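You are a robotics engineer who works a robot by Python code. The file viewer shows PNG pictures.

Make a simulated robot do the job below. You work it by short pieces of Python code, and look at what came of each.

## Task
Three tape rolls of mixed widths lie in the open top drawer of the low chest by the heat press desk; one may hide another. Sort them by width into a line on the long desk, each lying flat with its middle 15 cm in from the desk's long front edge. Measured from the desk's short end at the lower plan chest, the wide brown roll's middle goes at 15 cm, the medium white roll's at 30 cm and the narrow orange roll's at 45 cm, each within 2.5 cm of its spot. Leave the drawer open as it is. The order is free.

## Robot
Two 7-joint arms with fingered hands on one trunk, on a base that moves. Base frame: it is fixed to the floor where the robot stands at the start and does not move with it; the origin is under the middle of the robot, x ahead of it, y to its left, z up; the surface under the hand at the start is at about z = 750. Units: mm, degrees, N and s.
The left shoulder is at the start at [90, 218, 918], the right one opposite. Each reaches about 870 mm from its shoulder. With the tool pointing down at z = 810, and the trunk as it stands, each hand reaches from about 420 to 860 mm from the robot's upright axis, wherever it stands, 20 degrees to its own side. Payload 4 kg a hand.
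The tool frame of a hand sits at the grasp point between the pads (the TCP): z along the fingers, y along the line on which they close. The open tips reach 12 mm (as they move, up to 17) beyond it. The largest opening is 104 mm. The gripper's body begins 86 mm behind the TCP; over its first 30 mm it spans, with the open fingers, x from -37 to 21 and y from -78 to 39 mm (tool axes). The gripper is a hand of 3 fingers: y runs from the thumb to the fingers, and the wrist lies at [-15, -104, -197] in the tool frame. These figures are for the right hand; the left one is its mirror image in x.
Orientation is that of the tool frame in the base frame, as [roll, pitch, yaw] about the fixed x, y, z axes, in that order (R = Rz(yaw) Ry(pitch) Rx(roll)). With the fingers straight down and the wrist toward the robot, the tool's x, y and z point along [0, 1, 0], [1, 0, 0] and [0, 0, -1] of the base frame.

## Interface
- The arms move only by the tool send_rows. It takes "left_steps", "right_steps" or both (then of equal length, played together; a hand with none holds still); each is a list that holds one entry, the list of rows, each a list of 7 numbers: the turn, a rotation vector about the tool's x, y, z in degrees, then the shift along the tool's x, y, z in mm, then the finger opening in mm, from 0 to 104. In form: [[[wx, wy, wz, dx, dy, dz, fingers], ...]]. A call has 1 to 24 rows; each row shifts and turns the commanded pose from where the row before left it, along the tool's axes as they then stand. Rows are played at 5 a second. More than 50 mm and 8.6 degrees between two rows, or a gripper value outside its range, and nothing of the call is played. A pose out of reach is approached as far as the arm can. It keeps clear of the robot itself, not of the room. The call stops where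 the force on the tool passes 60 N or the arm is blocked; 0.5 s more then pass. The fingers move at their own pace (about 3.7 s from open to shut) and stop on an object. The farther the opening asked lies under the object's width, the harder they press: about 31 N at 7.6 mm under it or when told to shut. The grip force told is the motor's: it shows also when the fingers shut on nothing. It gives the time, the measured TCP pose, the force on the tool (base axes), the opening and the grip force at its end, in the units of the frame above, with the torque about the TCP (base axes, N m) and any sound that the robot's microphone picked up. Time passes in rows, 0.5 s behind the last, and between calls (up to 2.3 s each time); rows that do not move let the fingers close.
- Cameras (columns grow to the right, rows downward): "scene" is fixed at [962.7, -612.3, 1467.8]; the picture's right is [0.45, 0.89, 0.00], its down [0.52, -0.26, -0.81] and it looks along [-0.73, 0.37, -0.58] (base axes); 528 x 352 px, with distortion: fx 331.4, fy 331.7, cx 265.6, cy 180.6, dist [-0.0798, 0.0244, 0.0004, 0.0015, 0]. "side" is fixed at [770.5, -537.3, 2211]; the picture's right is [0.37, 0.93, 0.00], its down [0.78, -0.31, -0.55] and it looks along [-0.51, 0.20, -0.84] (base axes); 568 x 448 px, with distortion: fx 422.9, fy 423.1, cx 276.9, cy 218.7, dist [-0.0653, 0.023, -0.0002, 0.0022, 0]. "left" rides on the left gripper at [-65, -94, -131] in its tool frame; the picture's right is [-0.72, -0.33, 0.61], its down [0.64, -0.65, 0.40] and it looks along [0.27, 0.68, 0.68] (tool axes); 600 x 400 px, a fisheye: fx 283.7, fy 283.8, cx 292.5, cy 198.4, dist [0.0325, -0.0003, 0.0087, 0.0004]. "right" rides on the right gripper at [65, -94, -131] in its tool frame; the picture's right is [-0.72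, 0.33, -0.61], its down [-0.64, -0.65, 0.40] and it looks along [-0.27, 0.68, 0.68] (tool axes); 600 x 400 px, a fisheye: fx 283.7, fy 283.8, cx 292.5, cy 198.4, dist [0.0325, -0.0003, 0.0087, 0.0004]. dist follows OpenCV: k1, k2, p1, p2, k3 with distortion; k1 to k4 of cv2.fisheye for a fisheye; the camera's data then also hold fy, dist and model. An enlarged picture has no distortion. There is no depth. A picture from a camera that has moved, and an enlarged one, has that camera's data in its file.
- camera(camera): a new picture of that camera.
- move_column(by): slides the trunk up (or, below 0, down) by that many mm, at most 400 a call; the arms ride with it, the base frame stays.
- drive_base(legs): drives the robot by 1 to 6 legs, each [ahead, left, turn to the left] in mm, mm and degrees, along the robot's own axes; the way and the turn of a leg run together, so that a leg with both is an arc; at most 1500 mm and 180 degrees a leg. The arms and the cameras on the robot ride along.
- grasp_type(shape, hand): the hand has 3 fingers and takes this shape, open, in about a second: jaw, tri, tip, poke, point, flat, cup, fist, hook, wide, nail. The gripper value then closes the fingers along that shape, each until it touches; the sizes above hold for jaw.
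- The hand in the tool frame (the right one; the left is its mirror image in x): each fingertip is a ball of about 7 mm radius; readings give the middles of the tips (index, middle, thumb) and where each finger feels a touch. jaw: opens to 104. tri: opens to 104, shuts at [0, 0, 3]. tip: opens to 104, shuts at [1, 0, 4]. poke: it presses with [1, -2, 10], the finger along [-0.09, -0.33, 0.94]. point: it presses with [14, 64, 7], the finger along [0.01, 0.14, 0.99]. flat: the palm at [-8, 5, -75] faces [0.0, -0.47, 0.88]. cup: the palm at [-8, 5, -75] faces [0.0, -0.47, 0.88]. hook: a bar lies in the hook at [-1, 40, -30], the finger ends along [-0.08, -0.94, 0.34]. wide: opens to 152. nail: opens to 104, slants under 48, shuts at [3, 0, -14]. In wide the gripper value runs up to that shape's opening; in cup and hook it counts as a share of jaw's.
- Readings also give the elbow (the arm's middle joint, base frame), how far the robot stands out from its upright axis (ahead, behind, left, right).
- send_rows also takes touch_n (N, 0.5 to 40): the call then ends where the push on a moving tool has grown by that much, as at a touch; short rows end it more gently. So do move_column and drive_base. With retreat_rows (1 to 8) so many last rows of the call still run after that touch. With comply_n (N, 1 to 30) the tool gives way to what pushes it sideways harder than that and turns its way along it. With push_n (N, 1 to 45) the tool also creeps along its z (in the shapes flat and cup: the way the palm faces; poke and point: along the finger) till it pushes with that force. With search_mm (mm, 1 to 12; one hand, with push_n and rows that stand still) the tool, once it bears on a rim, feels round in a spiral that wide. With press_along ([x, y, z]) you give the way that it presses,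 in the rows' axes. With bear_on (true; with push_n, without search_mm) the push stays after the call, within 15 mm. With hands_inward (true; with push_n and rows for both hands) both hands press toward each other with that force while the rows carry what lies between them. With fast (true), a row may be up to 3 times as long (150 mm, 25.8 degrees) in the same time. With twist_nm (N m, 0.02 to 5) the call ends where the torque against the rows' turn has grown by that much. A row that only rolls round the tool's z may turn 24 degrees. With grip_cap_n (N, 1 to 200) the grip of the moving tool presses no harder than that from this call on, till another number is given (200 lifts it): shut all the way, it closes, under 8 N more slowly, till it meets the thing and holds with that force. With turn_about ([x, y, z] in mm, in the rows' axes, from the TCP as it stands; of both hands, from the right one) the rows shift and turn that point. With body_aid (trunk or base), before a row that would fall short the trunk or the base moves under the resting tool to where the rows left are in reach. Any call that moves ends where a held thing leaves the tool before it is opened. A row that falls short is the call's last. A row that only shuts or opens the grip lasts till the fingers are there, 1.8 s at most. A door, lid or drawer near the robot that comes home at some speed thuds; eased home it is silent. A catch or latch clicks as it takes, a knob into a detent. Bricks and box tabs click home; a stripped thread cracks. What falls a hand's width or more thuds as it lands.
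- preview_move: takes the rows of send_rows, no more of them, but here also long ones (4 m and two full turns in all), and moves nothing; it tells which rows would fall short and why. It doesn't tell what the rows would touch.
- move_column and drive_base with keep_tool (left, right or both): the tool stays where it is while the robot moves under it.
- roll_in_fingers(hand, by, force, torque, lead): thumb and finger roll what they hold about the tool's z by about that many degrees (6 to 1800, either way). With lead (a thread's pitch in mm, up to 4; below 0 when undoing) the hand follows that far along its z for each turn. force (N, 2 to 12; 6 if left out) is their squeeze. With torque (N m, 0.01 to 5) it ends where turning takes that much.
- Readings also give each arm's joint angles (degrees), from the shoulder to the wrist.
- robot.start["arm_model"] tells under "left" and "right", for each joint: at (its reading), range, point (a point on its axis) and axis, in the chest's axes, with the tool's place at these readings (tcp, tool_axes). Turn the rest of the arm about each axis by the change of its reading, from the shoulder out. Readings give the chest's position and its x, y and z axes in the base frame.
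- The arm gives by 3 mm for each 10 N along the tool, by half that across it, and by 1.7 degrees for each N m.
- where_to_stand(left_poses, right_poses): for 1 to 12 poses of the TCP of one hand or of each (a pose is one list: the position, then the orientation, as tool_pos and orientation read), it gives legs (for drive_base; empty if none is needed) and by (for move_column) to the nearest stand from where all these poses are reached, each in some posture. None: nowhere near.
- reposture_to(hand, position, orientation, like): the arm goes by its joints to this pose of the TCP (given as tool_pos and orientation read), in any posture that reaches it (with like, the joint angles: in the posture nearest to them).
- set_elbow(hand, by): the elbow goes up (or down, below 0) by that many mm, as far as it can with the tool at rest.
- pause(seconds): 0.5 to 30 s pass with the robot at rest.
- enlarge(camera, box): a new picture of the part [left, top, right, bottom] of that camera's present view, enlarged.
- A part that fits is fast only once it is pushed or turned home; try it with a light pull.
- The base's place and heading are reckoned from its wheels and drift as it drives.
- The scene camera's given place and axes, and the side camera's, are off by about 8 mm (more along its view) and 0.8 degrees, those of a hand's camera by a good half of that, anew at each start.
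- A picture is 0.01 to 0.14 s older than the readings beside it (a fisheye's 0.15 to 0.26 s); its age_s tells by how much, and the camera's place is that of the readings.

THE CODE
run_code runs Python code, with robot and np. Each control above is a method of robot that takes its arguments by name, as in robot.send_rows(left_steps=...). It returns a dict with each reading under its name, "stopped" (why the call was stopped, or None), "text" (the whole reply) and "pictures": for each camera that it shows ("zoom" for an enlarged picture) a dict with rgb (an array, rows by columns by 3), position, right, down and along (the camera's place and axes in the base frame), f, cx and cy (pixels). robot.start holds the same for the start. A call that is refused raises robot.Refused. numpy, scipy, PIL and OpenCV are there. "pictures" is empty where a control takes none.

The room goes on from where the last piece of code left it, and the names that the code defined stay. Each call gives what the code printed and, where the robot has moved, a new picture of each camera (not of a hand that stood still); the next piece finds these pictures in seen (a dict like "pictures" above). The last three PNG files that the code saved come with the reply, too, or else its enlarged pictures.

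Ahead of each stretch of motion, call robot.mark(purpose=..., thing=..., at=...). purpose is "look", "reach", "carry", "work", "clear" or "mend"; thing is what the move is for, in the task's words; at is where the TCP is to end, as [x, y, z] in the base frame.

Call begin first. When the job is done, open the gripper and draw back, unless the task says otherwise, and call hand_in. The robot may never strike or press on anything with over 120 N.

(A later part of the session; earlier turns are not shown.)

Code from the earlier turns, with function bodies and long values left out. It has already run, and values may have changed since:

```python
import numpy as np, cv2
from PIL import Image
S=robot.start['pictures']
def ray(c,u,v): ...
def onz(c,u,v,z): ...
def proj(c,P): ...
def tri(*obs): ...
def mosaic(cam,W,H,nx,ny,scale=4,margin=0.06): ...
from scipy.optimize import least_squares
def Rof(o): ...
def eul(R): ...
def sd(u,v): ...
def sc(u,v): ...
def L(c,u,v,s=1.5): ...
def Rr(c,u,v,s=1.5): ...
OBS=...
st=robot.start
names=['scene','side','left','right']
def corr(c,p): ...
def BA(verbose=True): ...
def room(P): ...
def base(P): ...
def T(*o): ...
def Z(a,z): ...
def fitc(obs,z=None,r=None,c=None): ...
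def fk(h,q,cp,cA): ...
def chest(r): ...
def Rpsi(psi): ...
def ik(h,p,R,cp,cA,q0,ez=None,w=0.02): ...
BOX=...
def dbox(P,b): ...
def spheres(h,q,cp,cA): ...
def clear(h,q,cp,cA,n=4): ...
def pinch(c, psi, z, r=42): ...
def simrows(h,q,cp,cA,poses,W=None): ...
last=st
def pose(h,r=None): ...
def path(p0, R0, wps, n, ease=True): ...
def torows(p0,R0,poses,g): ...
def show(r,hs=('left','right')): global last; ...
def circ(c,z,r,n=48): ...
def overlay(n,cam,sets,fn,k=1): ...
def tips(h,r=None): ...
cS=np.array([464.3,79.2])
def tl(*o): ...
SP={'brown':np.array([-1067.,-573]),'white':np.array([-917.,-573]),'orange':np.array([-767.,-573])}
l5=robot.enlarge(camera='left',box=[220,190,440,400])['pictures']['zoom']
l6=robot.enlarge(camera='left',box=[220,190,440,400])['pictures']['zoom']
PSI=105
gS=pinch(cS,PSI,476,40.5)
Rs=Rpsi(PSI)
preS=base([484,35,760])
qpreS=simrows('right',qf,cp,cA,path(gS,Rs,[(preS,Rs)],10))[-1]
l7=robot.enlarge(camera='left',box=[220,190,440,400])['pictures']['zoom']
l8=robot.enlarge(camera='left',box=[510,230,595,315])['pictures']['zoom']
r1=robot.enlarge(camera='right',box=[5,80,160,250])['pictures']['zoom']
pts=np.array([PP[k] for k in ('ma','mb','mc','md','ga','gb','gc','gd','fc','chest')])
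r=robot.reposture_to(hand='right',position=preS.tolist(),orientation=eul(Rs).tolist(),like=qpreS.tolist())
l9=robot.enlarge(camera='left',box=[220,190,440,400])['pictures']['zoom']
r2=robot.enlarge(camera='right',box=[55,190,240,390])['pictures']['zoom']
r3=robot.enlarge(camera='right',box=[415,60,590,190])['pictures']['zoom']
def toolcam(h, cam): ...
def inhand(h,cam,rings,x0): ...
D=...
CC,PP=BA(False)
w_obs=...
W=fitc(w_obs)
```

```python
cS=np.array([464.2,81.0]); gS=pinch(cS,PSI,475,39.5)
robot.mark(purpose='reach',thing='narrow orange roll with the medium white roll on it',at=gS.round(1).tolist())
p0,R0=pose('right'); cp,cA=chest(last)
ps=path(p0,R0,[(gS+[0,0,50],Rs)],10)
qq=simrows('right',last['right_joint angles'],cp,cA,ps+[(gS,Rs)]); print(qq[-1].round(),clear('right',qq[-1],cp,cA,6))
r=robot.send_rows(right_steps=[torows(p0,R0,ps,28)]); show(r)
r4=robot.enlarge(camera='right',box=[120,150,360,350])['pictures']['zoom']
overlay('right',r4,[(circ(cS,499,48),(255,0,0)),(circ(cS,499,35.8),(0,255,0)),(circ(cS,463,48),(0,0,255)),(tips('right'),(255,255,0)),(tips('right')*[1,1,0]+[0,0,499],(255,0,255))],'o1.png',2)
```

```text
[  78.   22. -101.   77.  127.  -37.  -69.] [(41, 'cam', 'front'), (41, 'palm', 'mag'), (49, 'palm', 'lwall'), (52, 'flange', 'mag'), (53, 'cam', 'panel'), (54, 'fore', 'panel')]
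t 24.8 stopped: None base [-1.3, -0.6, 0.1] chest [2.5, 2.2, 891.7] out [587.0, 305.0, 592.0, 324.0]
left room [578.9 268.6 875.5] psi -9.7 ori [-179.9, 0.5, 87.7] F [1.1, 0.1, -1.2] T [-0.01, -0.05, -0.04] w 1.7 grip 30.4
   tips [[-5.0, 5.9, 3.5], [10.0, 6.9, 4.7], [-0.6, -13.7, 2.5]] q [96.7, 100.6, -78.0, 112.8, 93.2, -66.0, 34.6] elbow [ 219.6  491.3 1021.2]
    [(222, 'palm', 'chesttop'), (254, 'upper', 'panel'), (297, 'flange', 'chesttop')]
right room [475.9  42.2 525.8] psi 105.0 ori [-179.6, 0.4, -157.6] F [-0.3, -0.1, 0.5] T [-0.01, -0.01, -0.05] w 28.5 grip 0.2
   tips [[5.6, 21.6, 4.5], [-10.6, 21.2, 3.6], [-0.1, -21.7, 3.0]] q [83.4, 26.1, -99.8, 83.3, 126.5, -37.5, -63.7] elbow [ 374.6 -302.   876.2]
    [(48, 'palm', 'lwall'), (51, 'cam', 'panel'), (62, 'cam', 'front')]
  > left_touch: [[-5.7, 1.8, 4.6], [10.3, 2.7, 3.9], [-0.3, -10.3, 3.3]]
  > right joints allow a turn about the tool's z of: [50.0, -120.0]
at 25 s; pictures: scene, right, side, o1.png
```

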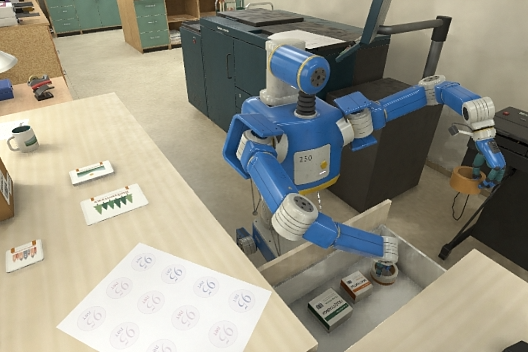

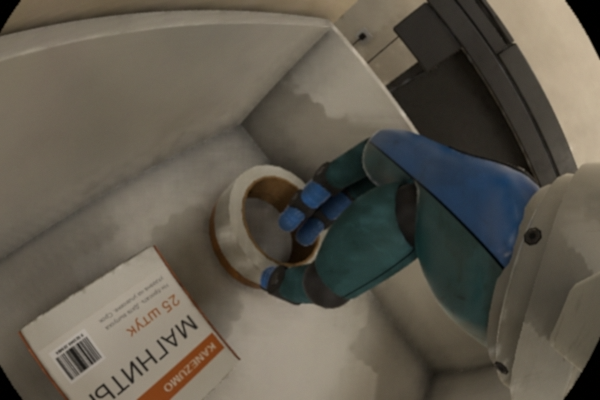

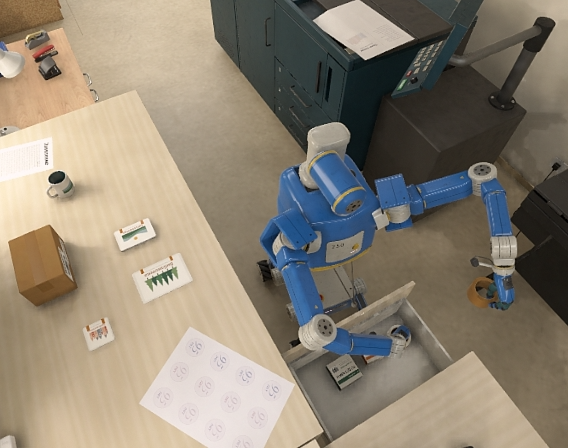

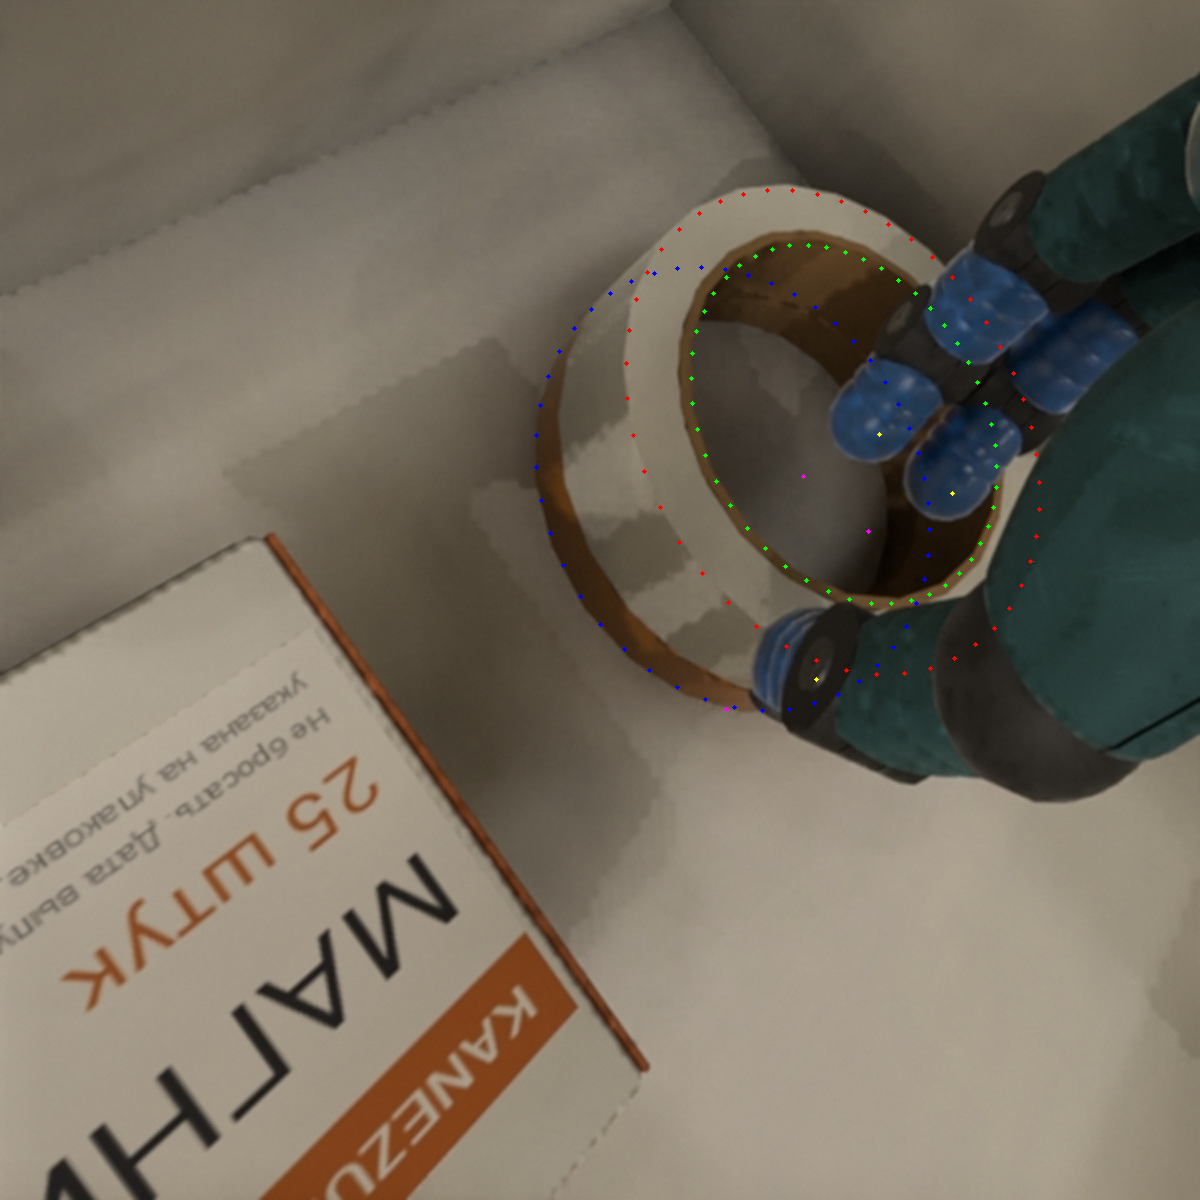

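```python
cS=np.array([464.0,81.3]); gS=pinch(cS,PSI,475,40.5)
p0,R0=pose('right')
ps=[(gS+[0,0,z],Rs) for z in (40,28,16,8,5,3.5,2.5,1.5,.5,-.5,-1.5,-2.5,-3.5,-4.5,-5.5)]
r=robot.send_rows(right_steps=[torows(p0,R0,ps,28)],touch_n=2.0); show(r,['right'])
r5=robot.enlarge(camera='right',box=[180,140,380,340])['pictures']['zoom']
```

```text
t 28.9 stopped: stopped in row 14 (right hand): the force on the tool changed by as much as was asked; the commanded pose now lies on the row's line, as far along as the tool got base [-1.3, -0.6, 0.1] chest [1.8, 0.9, 893.5] out [587.0, 305.0, 593.0, 316.0]
right room [475.5  42.6 473.4] psi 105.0 ori [-180.0, 0.0, -157.6] F [-0.8, 0.1, 1.5] T [-0.01, 0.03, 0.01] w 28.6 grip 0.0
   tips [[5.6, 21.6, 4.5], [-10.6, 21.2, 3.6], [-0.1, -21.7, 3.0]] q [76.9, 22.0, -100.0, 76.0, 125.6, -37.3, -68.8] elbow [ 365.6 -288.2  834.9]
    [(40, 'cam', 'front'), (40, 'palm', 'mag'), (49, 'palm', 'lwall')]
  > left_touch: [[-5.3, 2.0, 4.2], [9.7, 3.4, 3.3], [-0.7, -10.3, 2.8]]
  > right_touch: [[10.3, 22.3, 12.8], -, [2.5, -25.1, 12.0]]
  > right joints allow a turn about the tool's z of: [50.0, -80.0]
  > stopped in row 14 (right hand): the force on the tool changed by as much as was asked; the commanded pose now lies on the row's line, as far along as the tool got
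at 29 s; pictures: scene, right, side, 111_zoom.png
```

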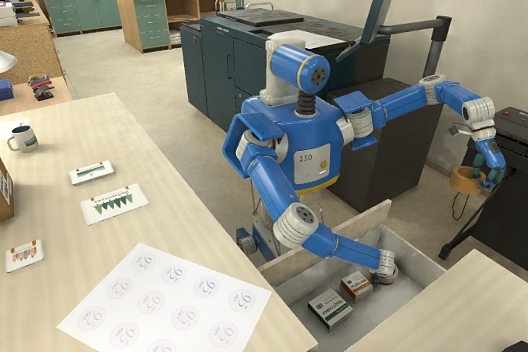

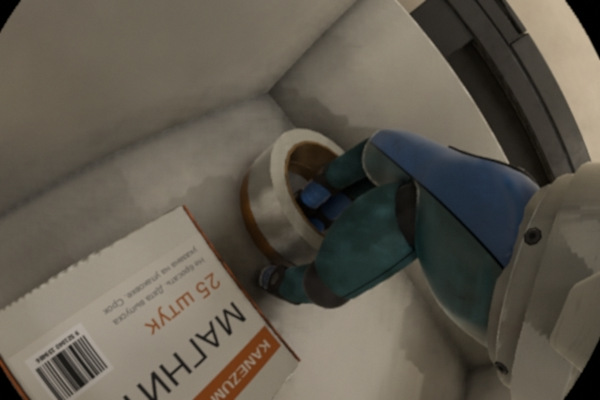

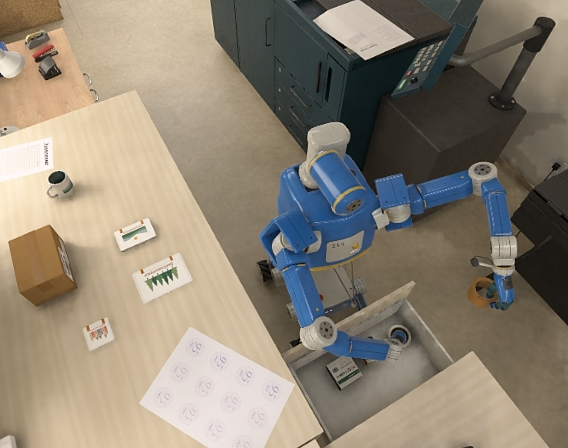

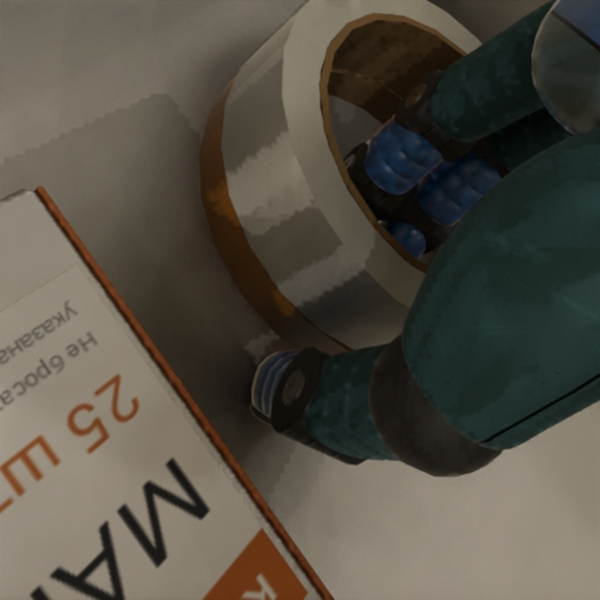

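```python
top=fitc([('right',r5,[(300,12),(283,50),(283,100),(296,160),(320,215),(360,270),(405,303)])],c=cS,r=48)
seam=fitc([('right',r5,[(230,85),(222,140),(224,190),(250,255),(290,305),(340,345)])],c=cS,r=48)
bot=fitc([('right',r5,[(205,130),(201,190),(218,255),(255,310),(285,345)])],c=cS,r=48)
print(top,seam,bot)
r=robot.send_rows(right_steps=[[[0,0,0,0,0,0,0]]],grip_cap_n=16); show(r,['right'])
gS_act=pose('right')
r6=robot.enlarge(camera='right',box=[200,110,400,330])['pictures']['zoom']
```

```text
(array([464. ,  81.3]), np.float64(499.9), 48, 0.88) (array([464. ,  81.3]), np.float64(474.2), 48, 0.75) (array([464. ,  81.3]), np.float64(463.2), 48, 0.41)
t 30.7 stopped: None base [-1.3, -0.6, 0.1] chest [1.9, 0.8, 893.5] out [587.0, 305.0, 593.0, 316.0]
right room [475.5  42.1 473.4] psi 105.0 ori [-180.0, 0.0, -157.6] F [-1.1, -0.5, 1.9] T [0.0, -0.02, -0.01] w 11.1 grip 12.5
   tips [[5.8, 9.8, 3.3], [-11.4, 12.4, 3.2], [-0.3, -14.4, 2.7]] q [76.9, 22.1, -100.0, 76.1, 125.6, -37.3, -68.8] elbow [ 365.6 -288.2  834.9]
    [(40, 'cam', 'front'), (40, 'palm', 'mag'), (50, 'palm', 'lwall')]
  > left_mean force: [0.02, 0.07, -1.17]
  > left_touch: [[-5.3, 1.3, 3.7], [10.6, 2.6, 3.7], [-0.7, -10.6, 3.5]]
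  > right_mean force: [0.03, 0.42, 1.41]
  > right_touch: [[6.7, 5.4, 3.1], [-12.7, 6.2, 2.8], [0.6, -10.2, 3.8]]
  > right joints allow a turn about the tool's z of: [50.0, -80.0]
at 31 s; pictures: scene, right, side, 114_zoom.png
```

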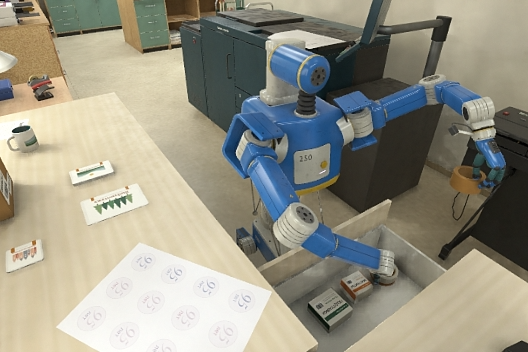

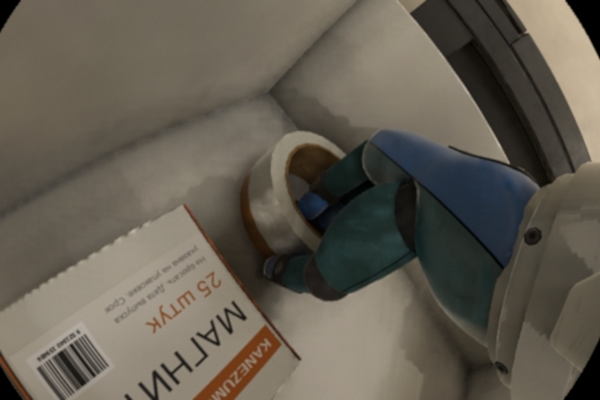

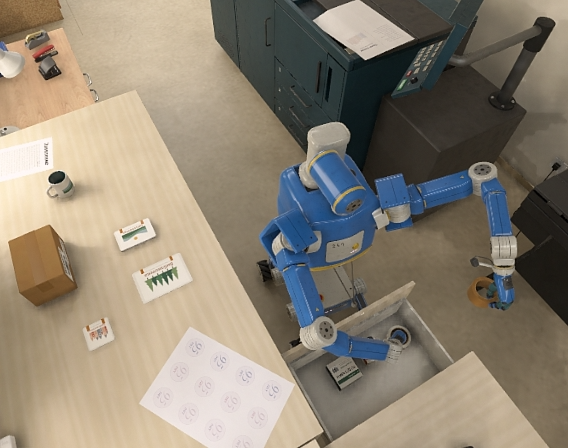

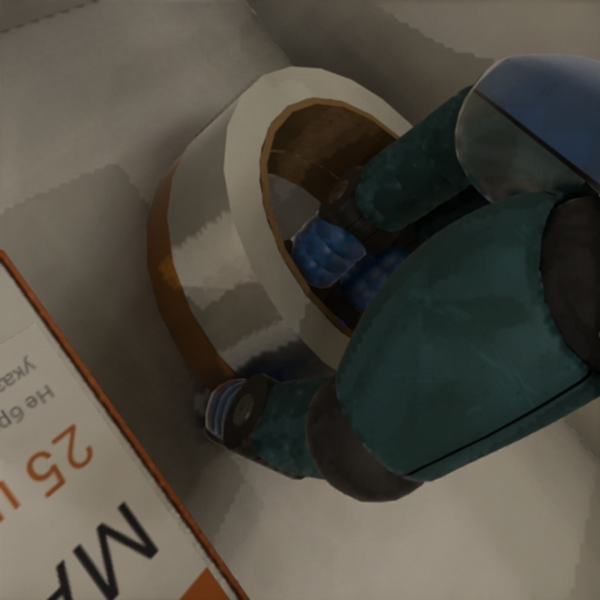

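```python
robot.mark(purpose='carry',thing='narrow orange roll with the medium white roll on it',at=base([*SP['orange'],762]).round(1).tolist())
p0,R0=pose('right')
ps=[(p0+[0,0,z],Rs) for z in (2,6,13,22,32,40,45)]
r=robot.send_rows(right_steps=[torows(p0,R0,ps,0)]); show(r,['right'])
r7=robot.enlarge(camera='right',box=[200,110,400,330])['pictures']['zoom']
s8=robot.enlarge(camera='scene',box=[360,235,420,290])['pictures']['zoom']
l10=robot.enlarge(camera='left',box=[500,220,600,320])['pictures']['zoom']
```

```text
t 32.5 stopped: None base [-1.3, -0.6, 0.1] chest [2.1, 0.9, 893.5] out [587.0, 305.0, 593.0, 325.0]
right room [475.1  42.5 518.2] psi 105.0 ori [-179.9, 0.0, -157.6] F [0.6, -0.1, -0.7] T [-0.04, 0.0, 0.02] w 10.7 grip 15.6
   tips [[6.2, 9.6, 3.7], [-11.3, 10.9, 3.6], [-0.2, -13.7, 1.6]] q [81.2, 25.5, -98.4, 81.9, 124.9, -38.5, -63.9] elbow [ 367.3 -302.2  866.6]
    [(49, 'palm', 'lwall'), (52, 'cam', 'panel'), (57, 'cam', 'front')]
  > left_touch: [[-5.6, 1.8, 3.9], [11.4, 3.3, 4.3], [-0.4, -9.4, 3.3]]
  > right_touch: [[7.2, 6.2, 3.8], [-11.4, 6.5, 3.4], [0.3, -9.3, 3.4]]
  > right joints allow a turn about the tool's z of: [50.0, -120.0]
at 33 s; pictures: scene, right, side, 117_zoom.png, 118_zoom.png, 119_zoom.png
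```

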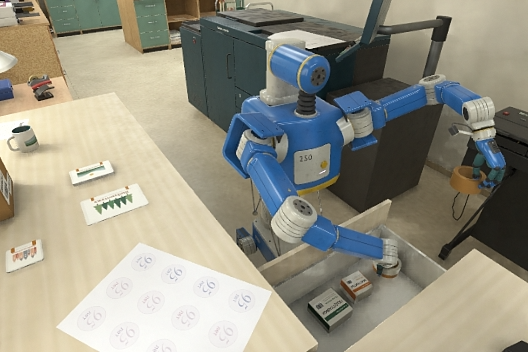

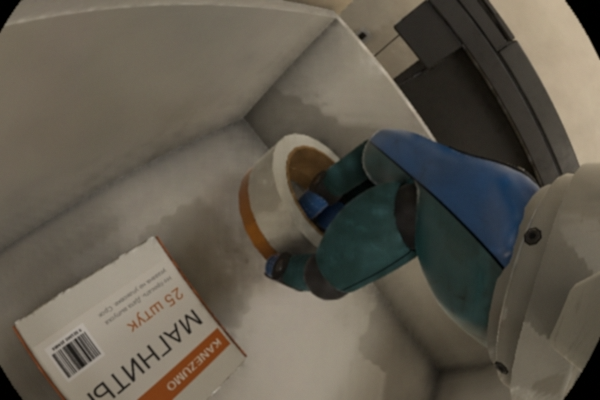

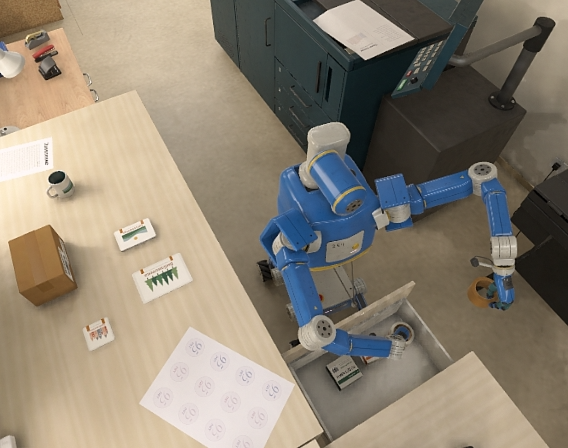

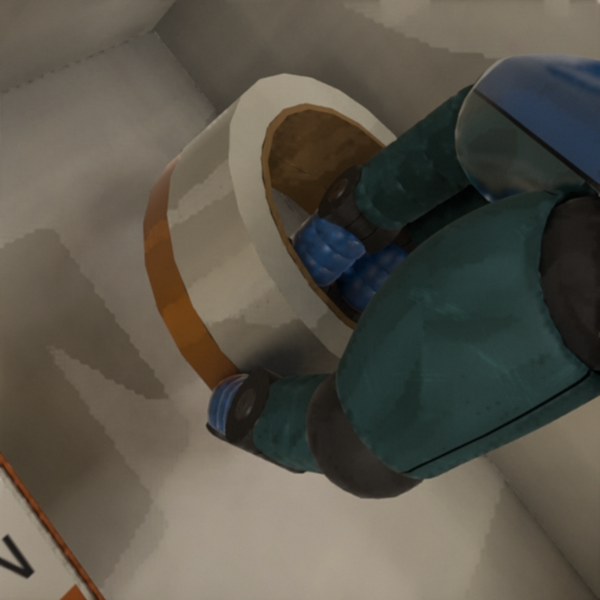

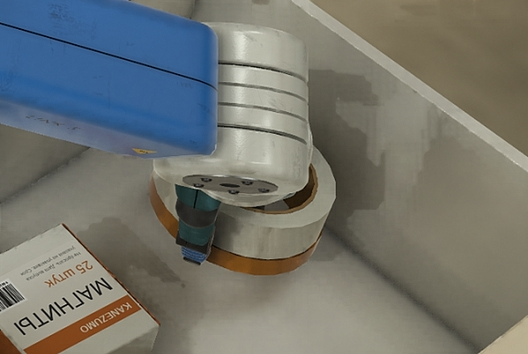

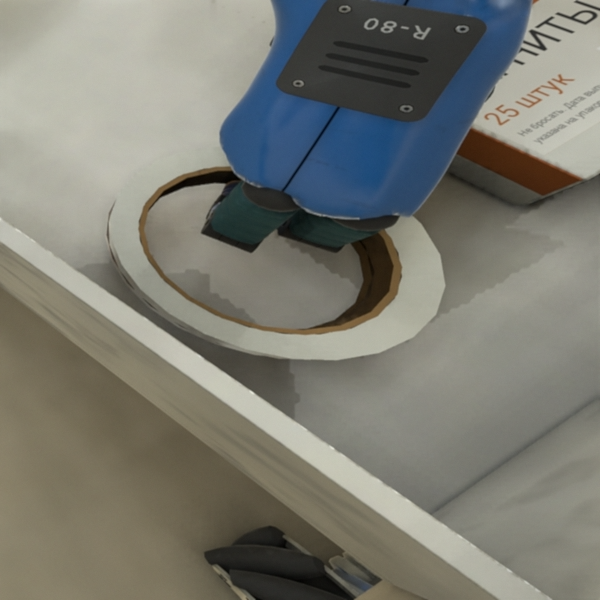

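```python
r=robot.pause(seconds=3); show(r,['right'])
r8=robot.enlarge(camera='right',box=[200,110,400,330])['pictures']['zoom']
def edges(c,lo=20,hi=50): return cv2.Canny(cv2.GaussianBlur(c['rgb'],(5,5),1.2),lo,hi)>0
def cmp(a,b,fn):
    im=np.clip(b['rgb'].astype(float)*1.5,0,255).astype(np.uint8); im=cv2.resize(im,None,fx=2,fy=2,interpolation=cv2.INTER_CUBIC)
    y,x=np.nonzero(edges(a)); im[2*y,2*x]=(0,255,255); im[2*y+1,2*x+1]=(0,255,255); Image.fromarray(im).save(fn)
cmp(r7,r8,'o1.png'); cmp(r6,r8,'o2.png')
```

```text
t 35.5 stopped: None base [-1.3, -0.6, 0.1] chest [2.1, 0.9, 893.5] out [587.0, 305.0, 593.0, 325.0]
right room [475.2  42.4 517.9] psi 105.0 ori [-179.9, 0.0, -157.6] F [0.1, 1.0, -0.7] T [0.0, 0.0, 0.03] w 10.7 grip 16.3
   tips [[6.2, 9.6, 3.7], [-11.3, 10.9, 3.6], [-0.2, -14.6, 2.9]] q [81.2, 25.5, -98.4, 81.8, 124.9, -38.6, -64.0] elbow [ 367.3 -302.2  866.6]
    [(49, 'palm', 'lwall'), (52, 'cam', 'panel'), (58, 'cam', 'front')]
  > left_mean force: [0.09, -0.04, -1.09]
  > left_touch: [[-5.1, 2.8, 4.2], [9.6, 3.2, 4.3], [0.7, -9.4, 2.8]]
  > right_mean force: [0.11, 0.0, -0.75]
  > right_touch: [[7.5, 5.4, 3.8], [-12.3, 6.6, 3.3], [-0.2, -9.4, 2.4]]
at 36 s; pictures: scene, side, o1.png, o2.png
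```

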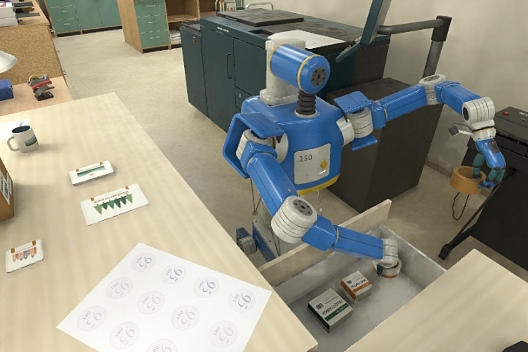

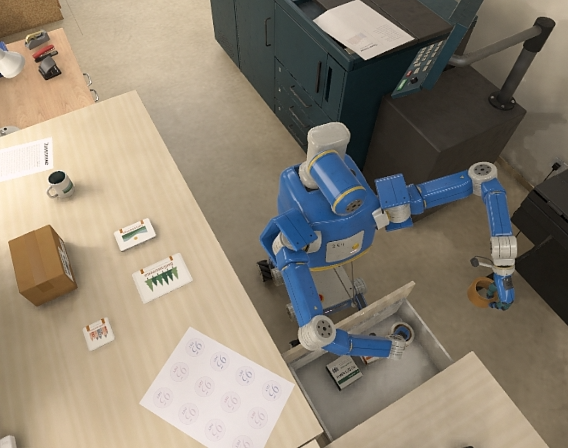

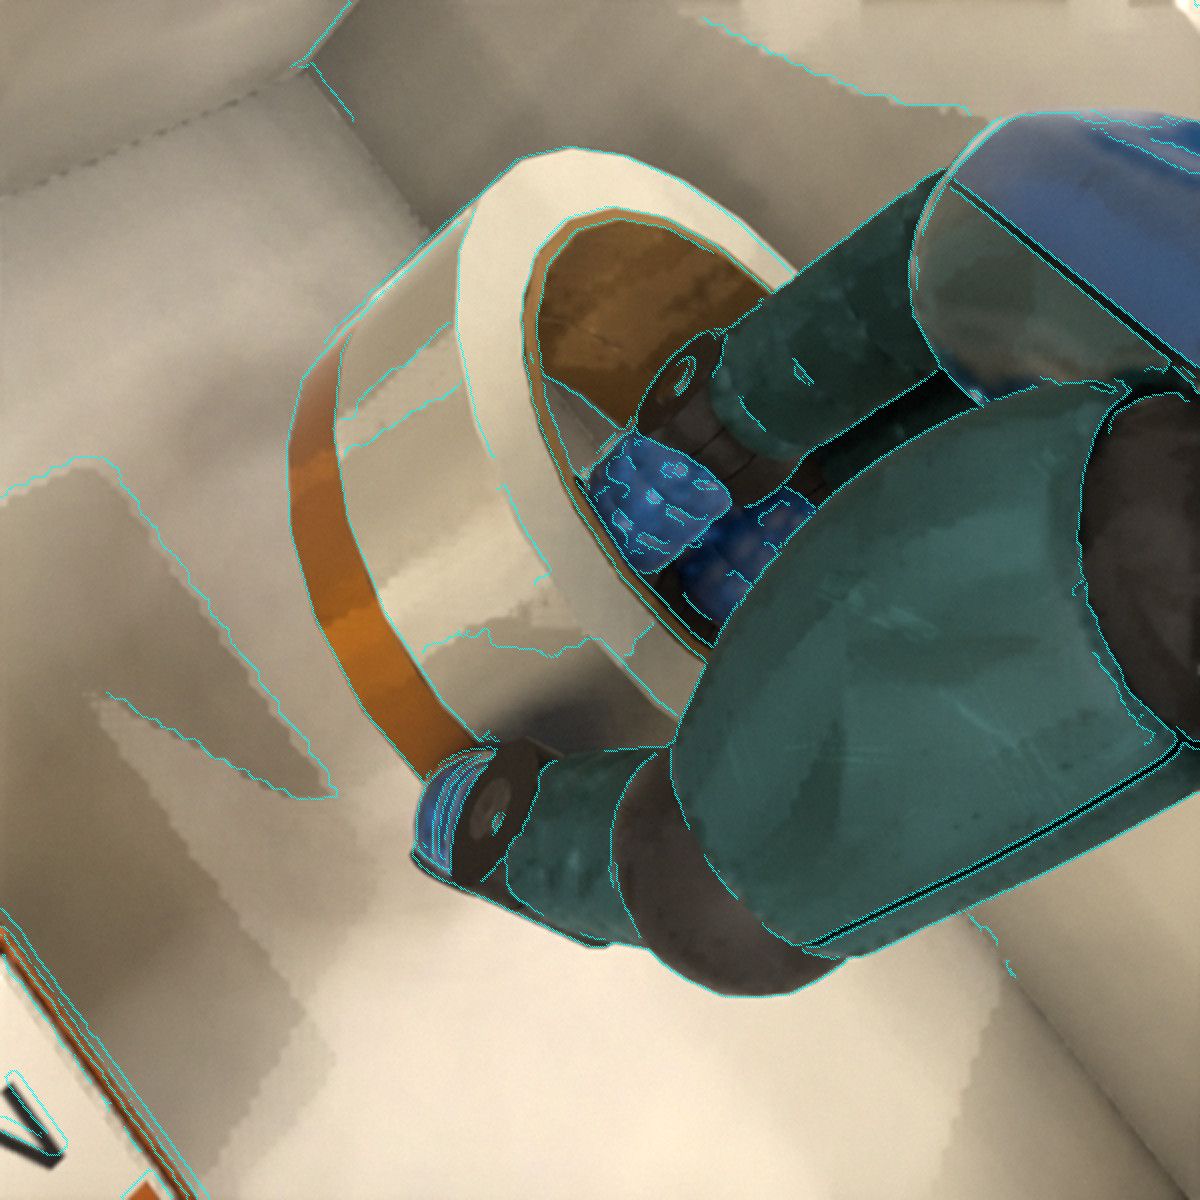

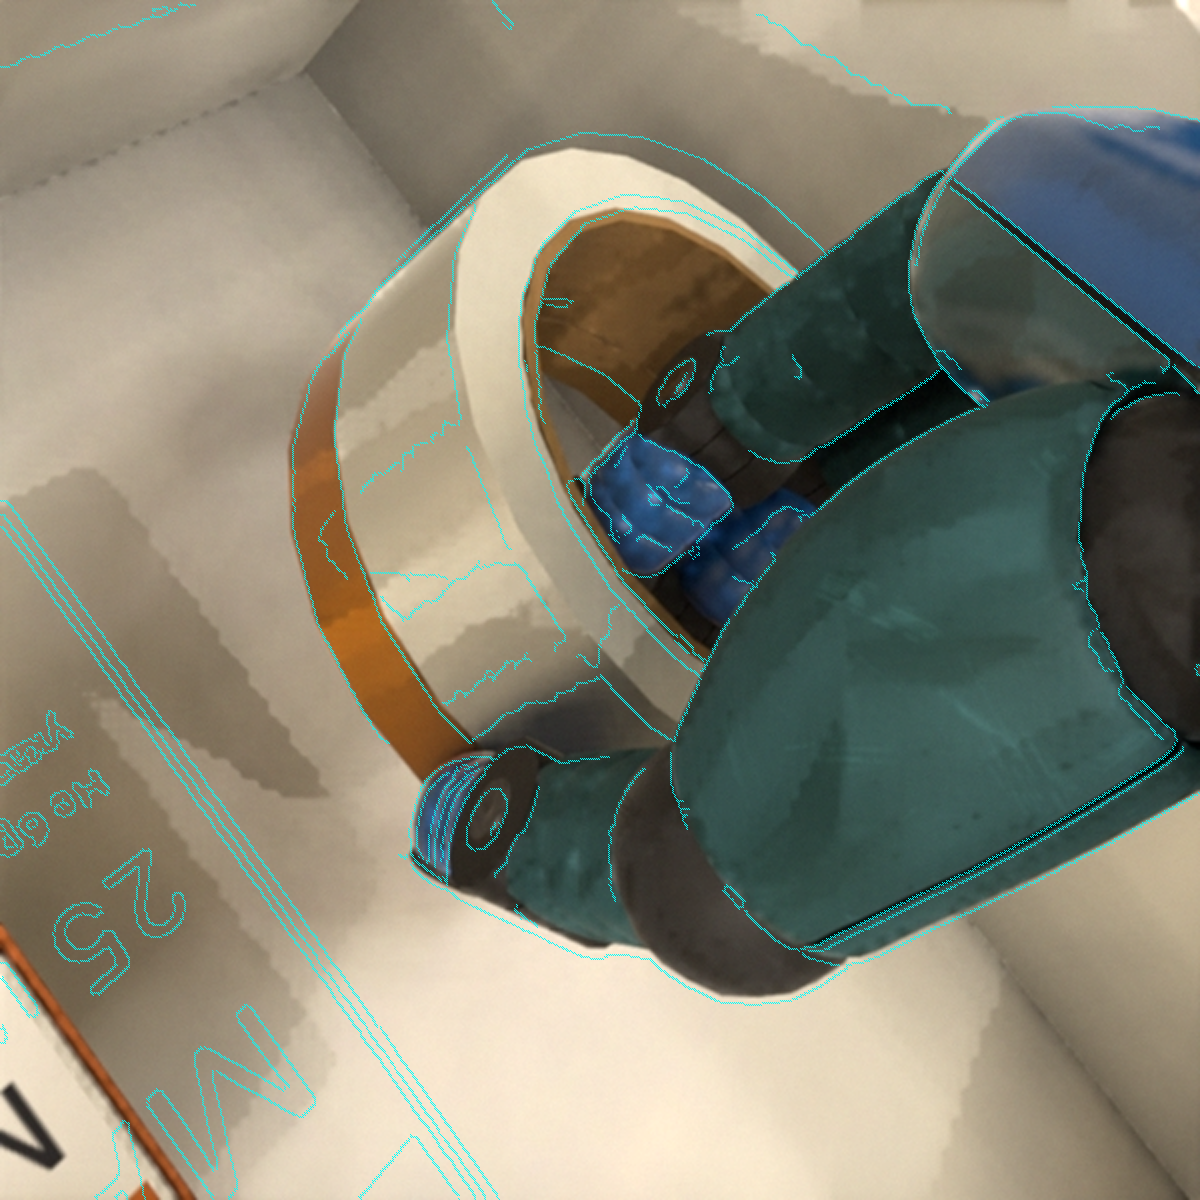

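```python
cp,cA=chest(last); p0,R0=pose('right')
Rrel=lambda a:Rof([180,0,90+a])
for a in (112,95,80):
    ca,sa=np.cos(np.radians(a)),np.sin(np.radians(a))
    T1=np.array([578-41*ca,113-41*sa,0]); T2=T1+[0,-150,0]
    w=[(base([484,38,640]),Rs),(base([505,28,780]),Rrel((112+a)/2)),(T1+[0,0,870],Rrel(a))]
    ps=path(p0,R0,w,18); seq=ps+path(*w[-1],[(T1+[0,0,762],Rrel(a))],5)+path(T1+[0,0,762],Rrel(a),[(T2+[0,0,762],Rrel(a))],5)
    seq+=path(T2+[0,0,762],Rrel(a),[(T2+[0,0,830],Rrel(a)),(np.array([500,-430,900]),Rrel(a-30))],12)
    qq=simrows('right',last['right_joint angles'],cp,cA,seq)
    print(a,min(clear('right',q,cp,cA,1)[0] for q in qq[:18]))
    for i in (17,22,27,33,39): print('   ',seq[i][0].round(),qq[i].round(),fk('right',qq[i],cp,cA)[2][3].round())
pl,RL=pose('left')
seq=path(pl,RL,[(np.array([615,-208,860]),Rrel(-30))],14)+[(np.array([615,-208,785]),Rrel(-30))]
qq=simrows('left',last['left_joint angles'],cp,cA,seq)
for i in (6,13,14): print('L  ',seq[i][0].round(),qq[i].round(),fk('left',qq[i],cp,cA)[2][3].round())
def leg(a,b):
    # poses (X,Y,heading) in the room frame -> constant-twist leg
    th=np.radians(b[2]-a[2]); h=np.radians(a[2]); d=np.array(b[:2])-np.array(a[:2])
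    d=np.array([[np.cos(h),np.sin(h)],[-np.sin(h),np.cos(h)]])@d
    M=np.eye(2) if abs(th)<1e-6 else np.array([[np.sin(th),-(1-np.cos(th))],[1-np.cos(th),np.sin(th)]])/th
    return [*np.linalg.solve(M,d).round(1).tolist(),round(float(b[2]-a[2]),2)]
def sweep(a,legs,hw=255,hl=305):
    x=np.array(a,float); out=[]
    e=np.array([[i,j] for i in np.linspace(-hl,hl,9) for j in(-hw,hw)]+[[i,j] for i in(-hl,hl) for j in np.linspace(-hw,hw,9)])
    for l in legs:
        for k in range(40):
            h=np.radians(x[2]+l[2]/80); x[:2]+=np.array([[np.cos(h),-np.sin(h)],[np.sin(h),np.cos(h)]])@np.array(l[:2])/40; x[2]+=l[2]/40
            h=np.radians(x[2]); P=x[:2]+e@np.array([[np.cos(h),np.sin(h)],[-np.sin(h),np.cos(h)]])
            P3=np.c_[P,np.full(len(P),100)]
            out.append([*x,P[:,1].min()+423,dbox(P3,BOX['printer']).min(),P[:,0].max()])
    return np.array(out)
way=[(-1.4,-0.4,-7.3),(-330,35,-90),(-880,8,-90)]
legs=[leg(a,b) for a,b in zip(way,way[1:])]; print(legs); print(sweep(way[0],legs)[3::4].round())
```

```text
112 (50, 'palm', 'lwall')
    [593.  75. 870.] [106.  27. -82.  48. 143. -83. -69.] [ 396. -212. 1018.]
    [593.  75. 762.] [ 98.  28. -85.  57. 139. -73. -71.] [ 408. -231.  970.]
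    [593. -75. 762.] [ 93.  48. -85.  70. 140. -77. -79.] [ 380. -345.  974.]
    [ 576. -140.  876.] [101.  62. -83.  76. 143. -81. -66.] [ 332. -397. 1028.]
    [ 500. -430.  900.] [ 97.  94. -85.  73. 143. -95. -77.] [ 190. -503. 1022.]
95 (50, 'palm', 'lwall')
    [582.  72. 870.] [108.  37. -86.  67. 141. -67. -49.] [ 384. -262. 1041.]
    [582.  72. 762.] [100.  37. -90.  74. 136. -56. -51.] [ 398. -273.  994.]
    [582. -78. 762.] [ 95.  57. -89.  83. 138. -61. -61.] [ 356. -380.  992.]
    [ 567. -142.  875.] [105.  70. -88.  88. 140. -67. -49.] [ 301. -423. 1044.]
    [ 500. -430.  900.] [102. 100. -91.  81. 140. -84. -62.] [ 157. -511. 1026.]
80 (50, 'palm', 'lwall')
    [571.  73. 870.] [113.  43. -92.  79. 137. -54. -30.] [ 367. -284. 1069.]
    [571.  73. 762.] [106.  41. -97.  85. 132. -42. -31.] [ 384. -288. 1027.]
    [571. -77. 762.] [100.  62. -96.  94. 134. -48. -44.] [ 336. -398. 1017.]
    [ 558. -141.  875.] [111.  75. -96.  97. 135. -57. -32.] [ 274. -435. 1064.]
    [ 500. -430.  900.] [111. 105. -99.  89. 135. -75. -47.] [ 131. -515. 1027.]
L   [577.  67. 868.] [104.  61. -78. 106.  84. -69.  56.] [ 331.  394. 1040.]
L   [ 615. -208.  860.] [111.  14. -77.  58.  86. -66.  42.] [ 384.  140. 1020.]
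L   [ 615 -208  785] [105.  14. -82.  64.  80. -60.  48.] [396. 148. 988.]
[[-266.2, -243.9, -82.7], [27.0, -550.0, 0.0]]
[[ -32.  -19.  -16.   76.  356.  330.]
 [ -66.  -33.  -24.   33.  366.  316.]
 [-100.  -42.  -32.    3.  365.  293.]
 [-136.  -46.  -40.  -15.  354.  261.]
 [-172.  -45.  -49.  -19.  333.  221.]
 [-208.  -38.  -57.  -10.  302.  172.]
 [-242.  -27.  -65.   12.  262.  117.]
 [-274.  -10.  -73.   48.  214.   57.]
 [-304.   10.  -82.   95.  161.   -8.]
 [-330.   35.  -90.  153.   97.  -75.]
 [-385.   32.  -90.  150.  100. -130.]
 [-440.   30.  -90.  148.  102. -185.]
 [-495.   27.  -90.  145.  105. -240.]
 [-550.   24.  -90.  142.  108. -295.]
 [-605.   22.  -90.  140.  110. -350.]
 [-660.   19.  -90.  137.  113. -405.]
 [-715.   16.  -90.  134.  116. -460.]
 [-770.   13.  -90.  131.  119. -515.]
 [-825.   11.  -90.  129.  121. -570.]
 [-880.    8.  -90.  126.  124. -625.]]
at 36 s; pictures: none, as the robot has not moved
```

```python
a=95
w=[(base([484,38,640]),Rs),(base([510,28,780]),Rrel(104)),(np.array([582,72,870.]),Rrel(a))]
ps=path(p0,R0,w,18); rows=torows(p0,R0,ps,0)
robot.mark(purpose='carry',thing='narrow orange roll with the medium white roll on it',at=w[-1][0].tolist())
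r=robot.send_rows(right_steps=[rows]); show(r)
r9=robot.enlarge(camera='right',box=[200,110,400,330])['pictures']['zoom']; cmp(r8,r9,'o1.png')
way=[(-1.4,-0.4,-7.3),(-170,75,-45),(-350,25,-90),(-880,8,-90)]
legs=[leg(a,b) for a,b in zip(way,way[1:])]; print(legs); print(sweep(way[0],legs)[3::6].round())
```

```text
t 39.7 stopped: None base [-1.3, -0.6, 0.1] chest [2.8, 1.3, 892.9] out [662.0, 305.0, 593.0, 340.0]
left room [578.9 268.4 875.5] psi -9.7 ori [-179.9, 0.5, 87.7] F [0.1, -0.4, -2.1] T [-0.03, -0.03, 0.04] w 1.8 grip 31.2
   tips [[-5.0, 5.9, 3.5], [10.5, 8.0, 4.1], [0.1, -14.5, 3.0]] q [94.8, 100.6, -76.1, 113.0, 92.9, -66.0, 34.7] elbow [ 220.3  490.1 1020.5]
    [(221, 'palm', 'chesttop'), (255, 'upper', 'panel'), (296, 'flange', 'chesttop')]
right room [587.7  -6.3 870.3] psi 87.7 ori [179.7, 0.2, -174.9] F [1.0, 0.0, -0.4] T [-0.02, -0.02, 0.02] w 10.0 grip 15.8
   tips [[6.2, 9.6, 3.7], [-11.9, 10.6, 2.8], [-0.2, -14.6, 2.9]] q [108.3, 37.4, -85.6, 67.1, 140.3, -66.6, -49.0] elbow [ 346.2 -311.2 1037.9]
    [(197, 'wrist', 'case'), (205, 'fore', 'case'), (205, 'palm', 'chesttop')]
  > left_touch: [[-5.0, 2.6, 3.8], [9.6, 3.1, 3.8], [0.5, -9.7, 2.5]]
  > right_touch: [[8.7, 6.3, 3.4], [-12.7, 6.5, 2.9], [0.4, -8.2, 3.6]]
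  > right joints allow a turn about the tool's z of: [120.0, -40.0]
[[-187.9, -6.7, -37.7], [-23.3, -190.3, -45.0], [17.0, -530.0, 0.0]]
[[ -20.    2.  -11.  116.  344.  328.]
 [ -48.    8.  -17.   99.  338.  318.]
 [ -75.   16.  -22.   87.  332.  305.]
 [-100.   27.  -28.   82.  320.  289.]
 [-125.   41.  -34.   83.  302.  270.]
 [-148.   57.  -39.   89.  278.  249.]
 [-170.   75.  -45.  102.  249.  226.]
 [-194.   59.  -52.   84.  238.  195.]
 [-219.   45.  -59.   75.  223.  158.]
 [-246.   35.  -65.   74.  205.  113.]
 [-274.   28.  -72.   82.  183.   63.]
 [-302.   24.  -79.   98.  157.    7.]
 [-331.   23.  -86.  122.  129.  -53.]
 [-376.   24.  -90.  142.  108. -121.]
 [-456.   22.  -90.  140.  110. -201.]
 [-535.   19.  -90.  137.  113. -280.]
 [-615.   17.  -90.  135.  115. -360.]
 [-694.   14.  -90.  132.  118. -439.]
 [-774.   11.  -90.  129.  121. -519.]
 [-853.    9.  -90.  127.  123. -598.]]
at 40 s; pictures: scene, right, side, o1.png
```

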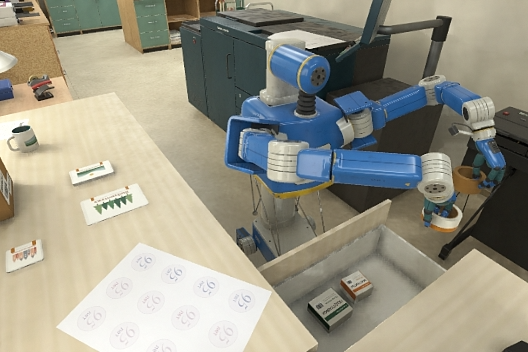

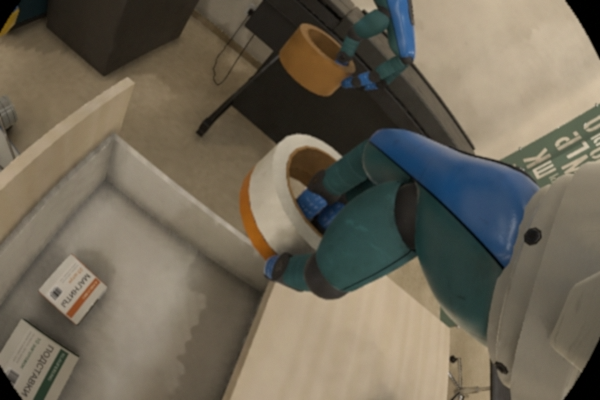

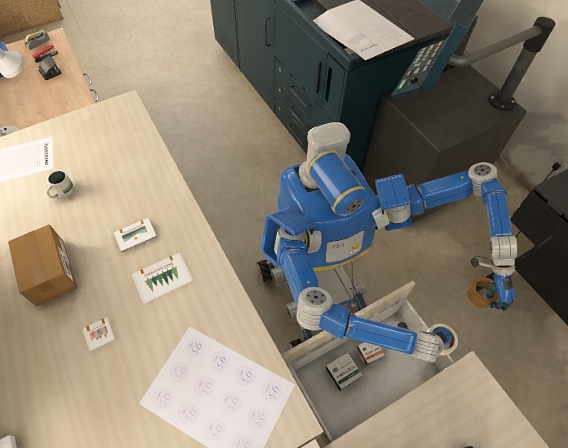

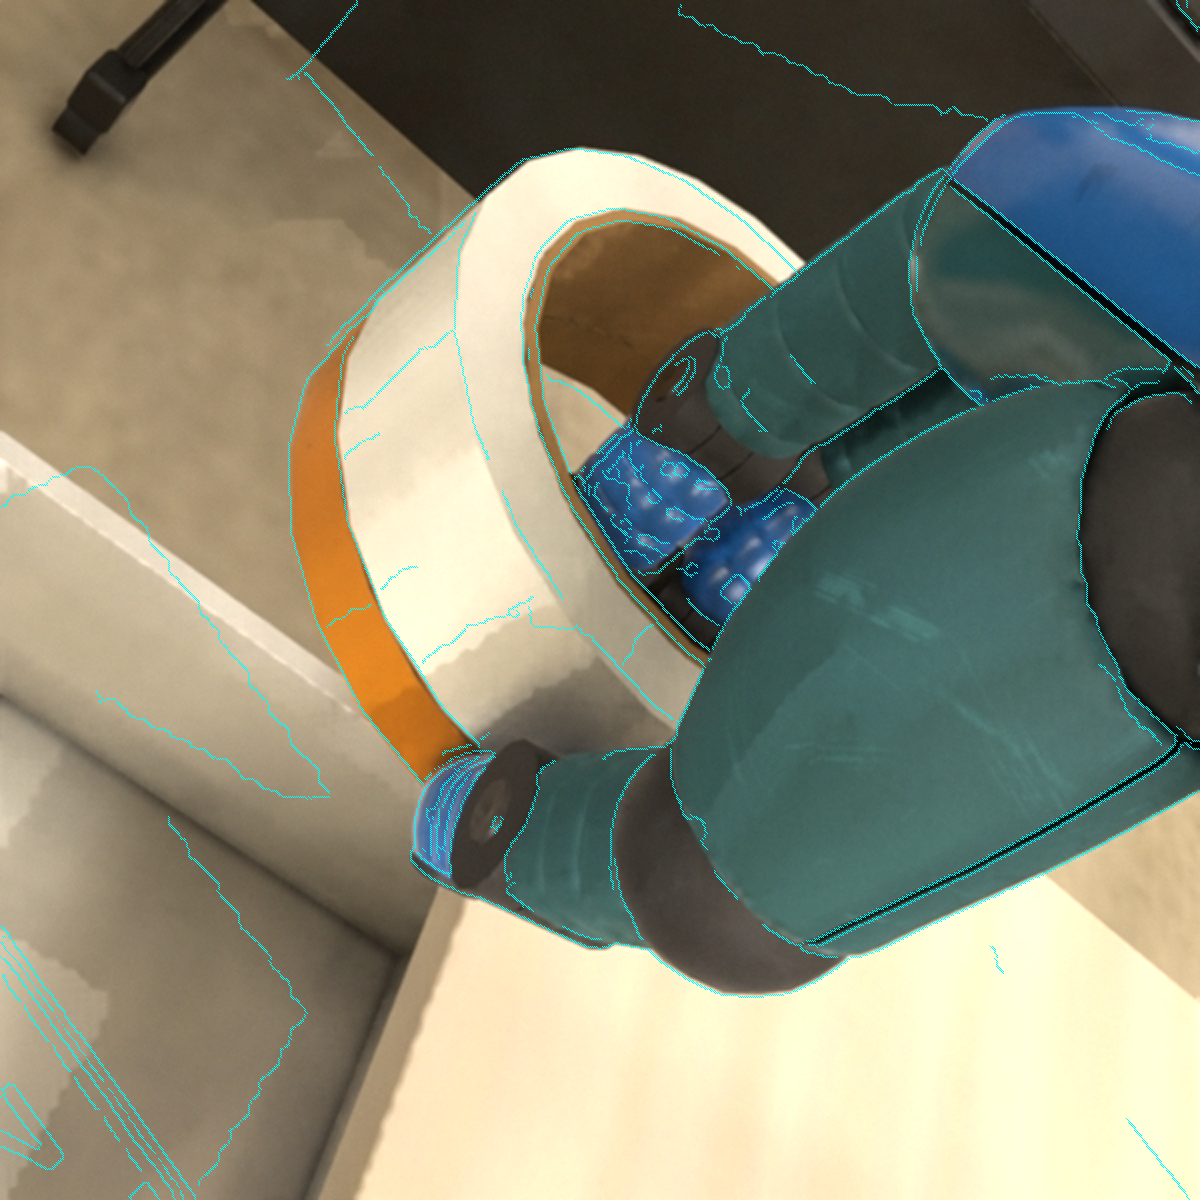

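```python
robot.mark(purpose='carry',thing='the three tape rolls',at=base([SP['orange'][0]-41,SP['orange'][1],870]).round(1).tolist())
r=robot.drive_base(legs=legs[:2]); show(r)
b=r['robot x, y, heading']; print(room([b[0],b[1],0]),b[2]-7.42)
r10=robot.enlarge(camera='right',box=[200,110,400,330])['pictures']['zoom']; cmp(r8,r10,'o1.png')
```

```text
t 44.2 stopped: None base [-342.0, -20.2, -84.7] chest [-339.4, -19.2, 893.7] out [663.0, 327.0, 593.0, 338.0]
left room [ -19.4 -524.6  875.4] psi -94.8 ori [-179.9, 0.6, 2.6] F [0.2, 0.4, -0.6] T [-0.06, 0.02, -0.03] w 1.8 grip 30.8
   tips [[-6.7, 5.9, 4.7], [10.5, 8.0, 4.1], [0.4, -14.1, 3.1]] q [94.8, 100.7, -76.2, 113.0, 93.0, -66.0, 34.6] elbow [ 166.4 -148.3 1020.2]
    [(169, 'palm', 'desk'), (216, 'flange', 'desk'), (234, 'cam', 'desk')]
right room [-292.7 -558.2  869.9] psi 2.8 ori [179.8, 0.0, 100.2] F [0.5, 0.3, -1.7] T [-0.07, 0.05, -0.01] w 10.7 grip 16.3
   tips [[6.2, 9.6, 3.7], [-10.7, 9.8, 3.2], [-0.2, -14.6, 2.9]] q [108.3, 37.1, -85.6, 66.8, 140.3, -66.8, -49.0] elbow [-619.6 -345.1 1040. ]
    [(164, 'palm', 'desk'), (211, 'flange', 'desk'), (228, 'cam', 'desk')]
  > left_touch: [[-5.8, 1.8, 3.8], [10.7, 3.3, 4.7], [0.1, -10.0, 3.1]]
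  > right_touch: [[8.8, 6.2, 2.6], [-13.8, 5.7, 2.3], [-0.5, -9.5, 3.7]]
[-341.7   24.1    0. ] -92.12
at 44 s; pictures: scene, right, left, side, o1.png
```

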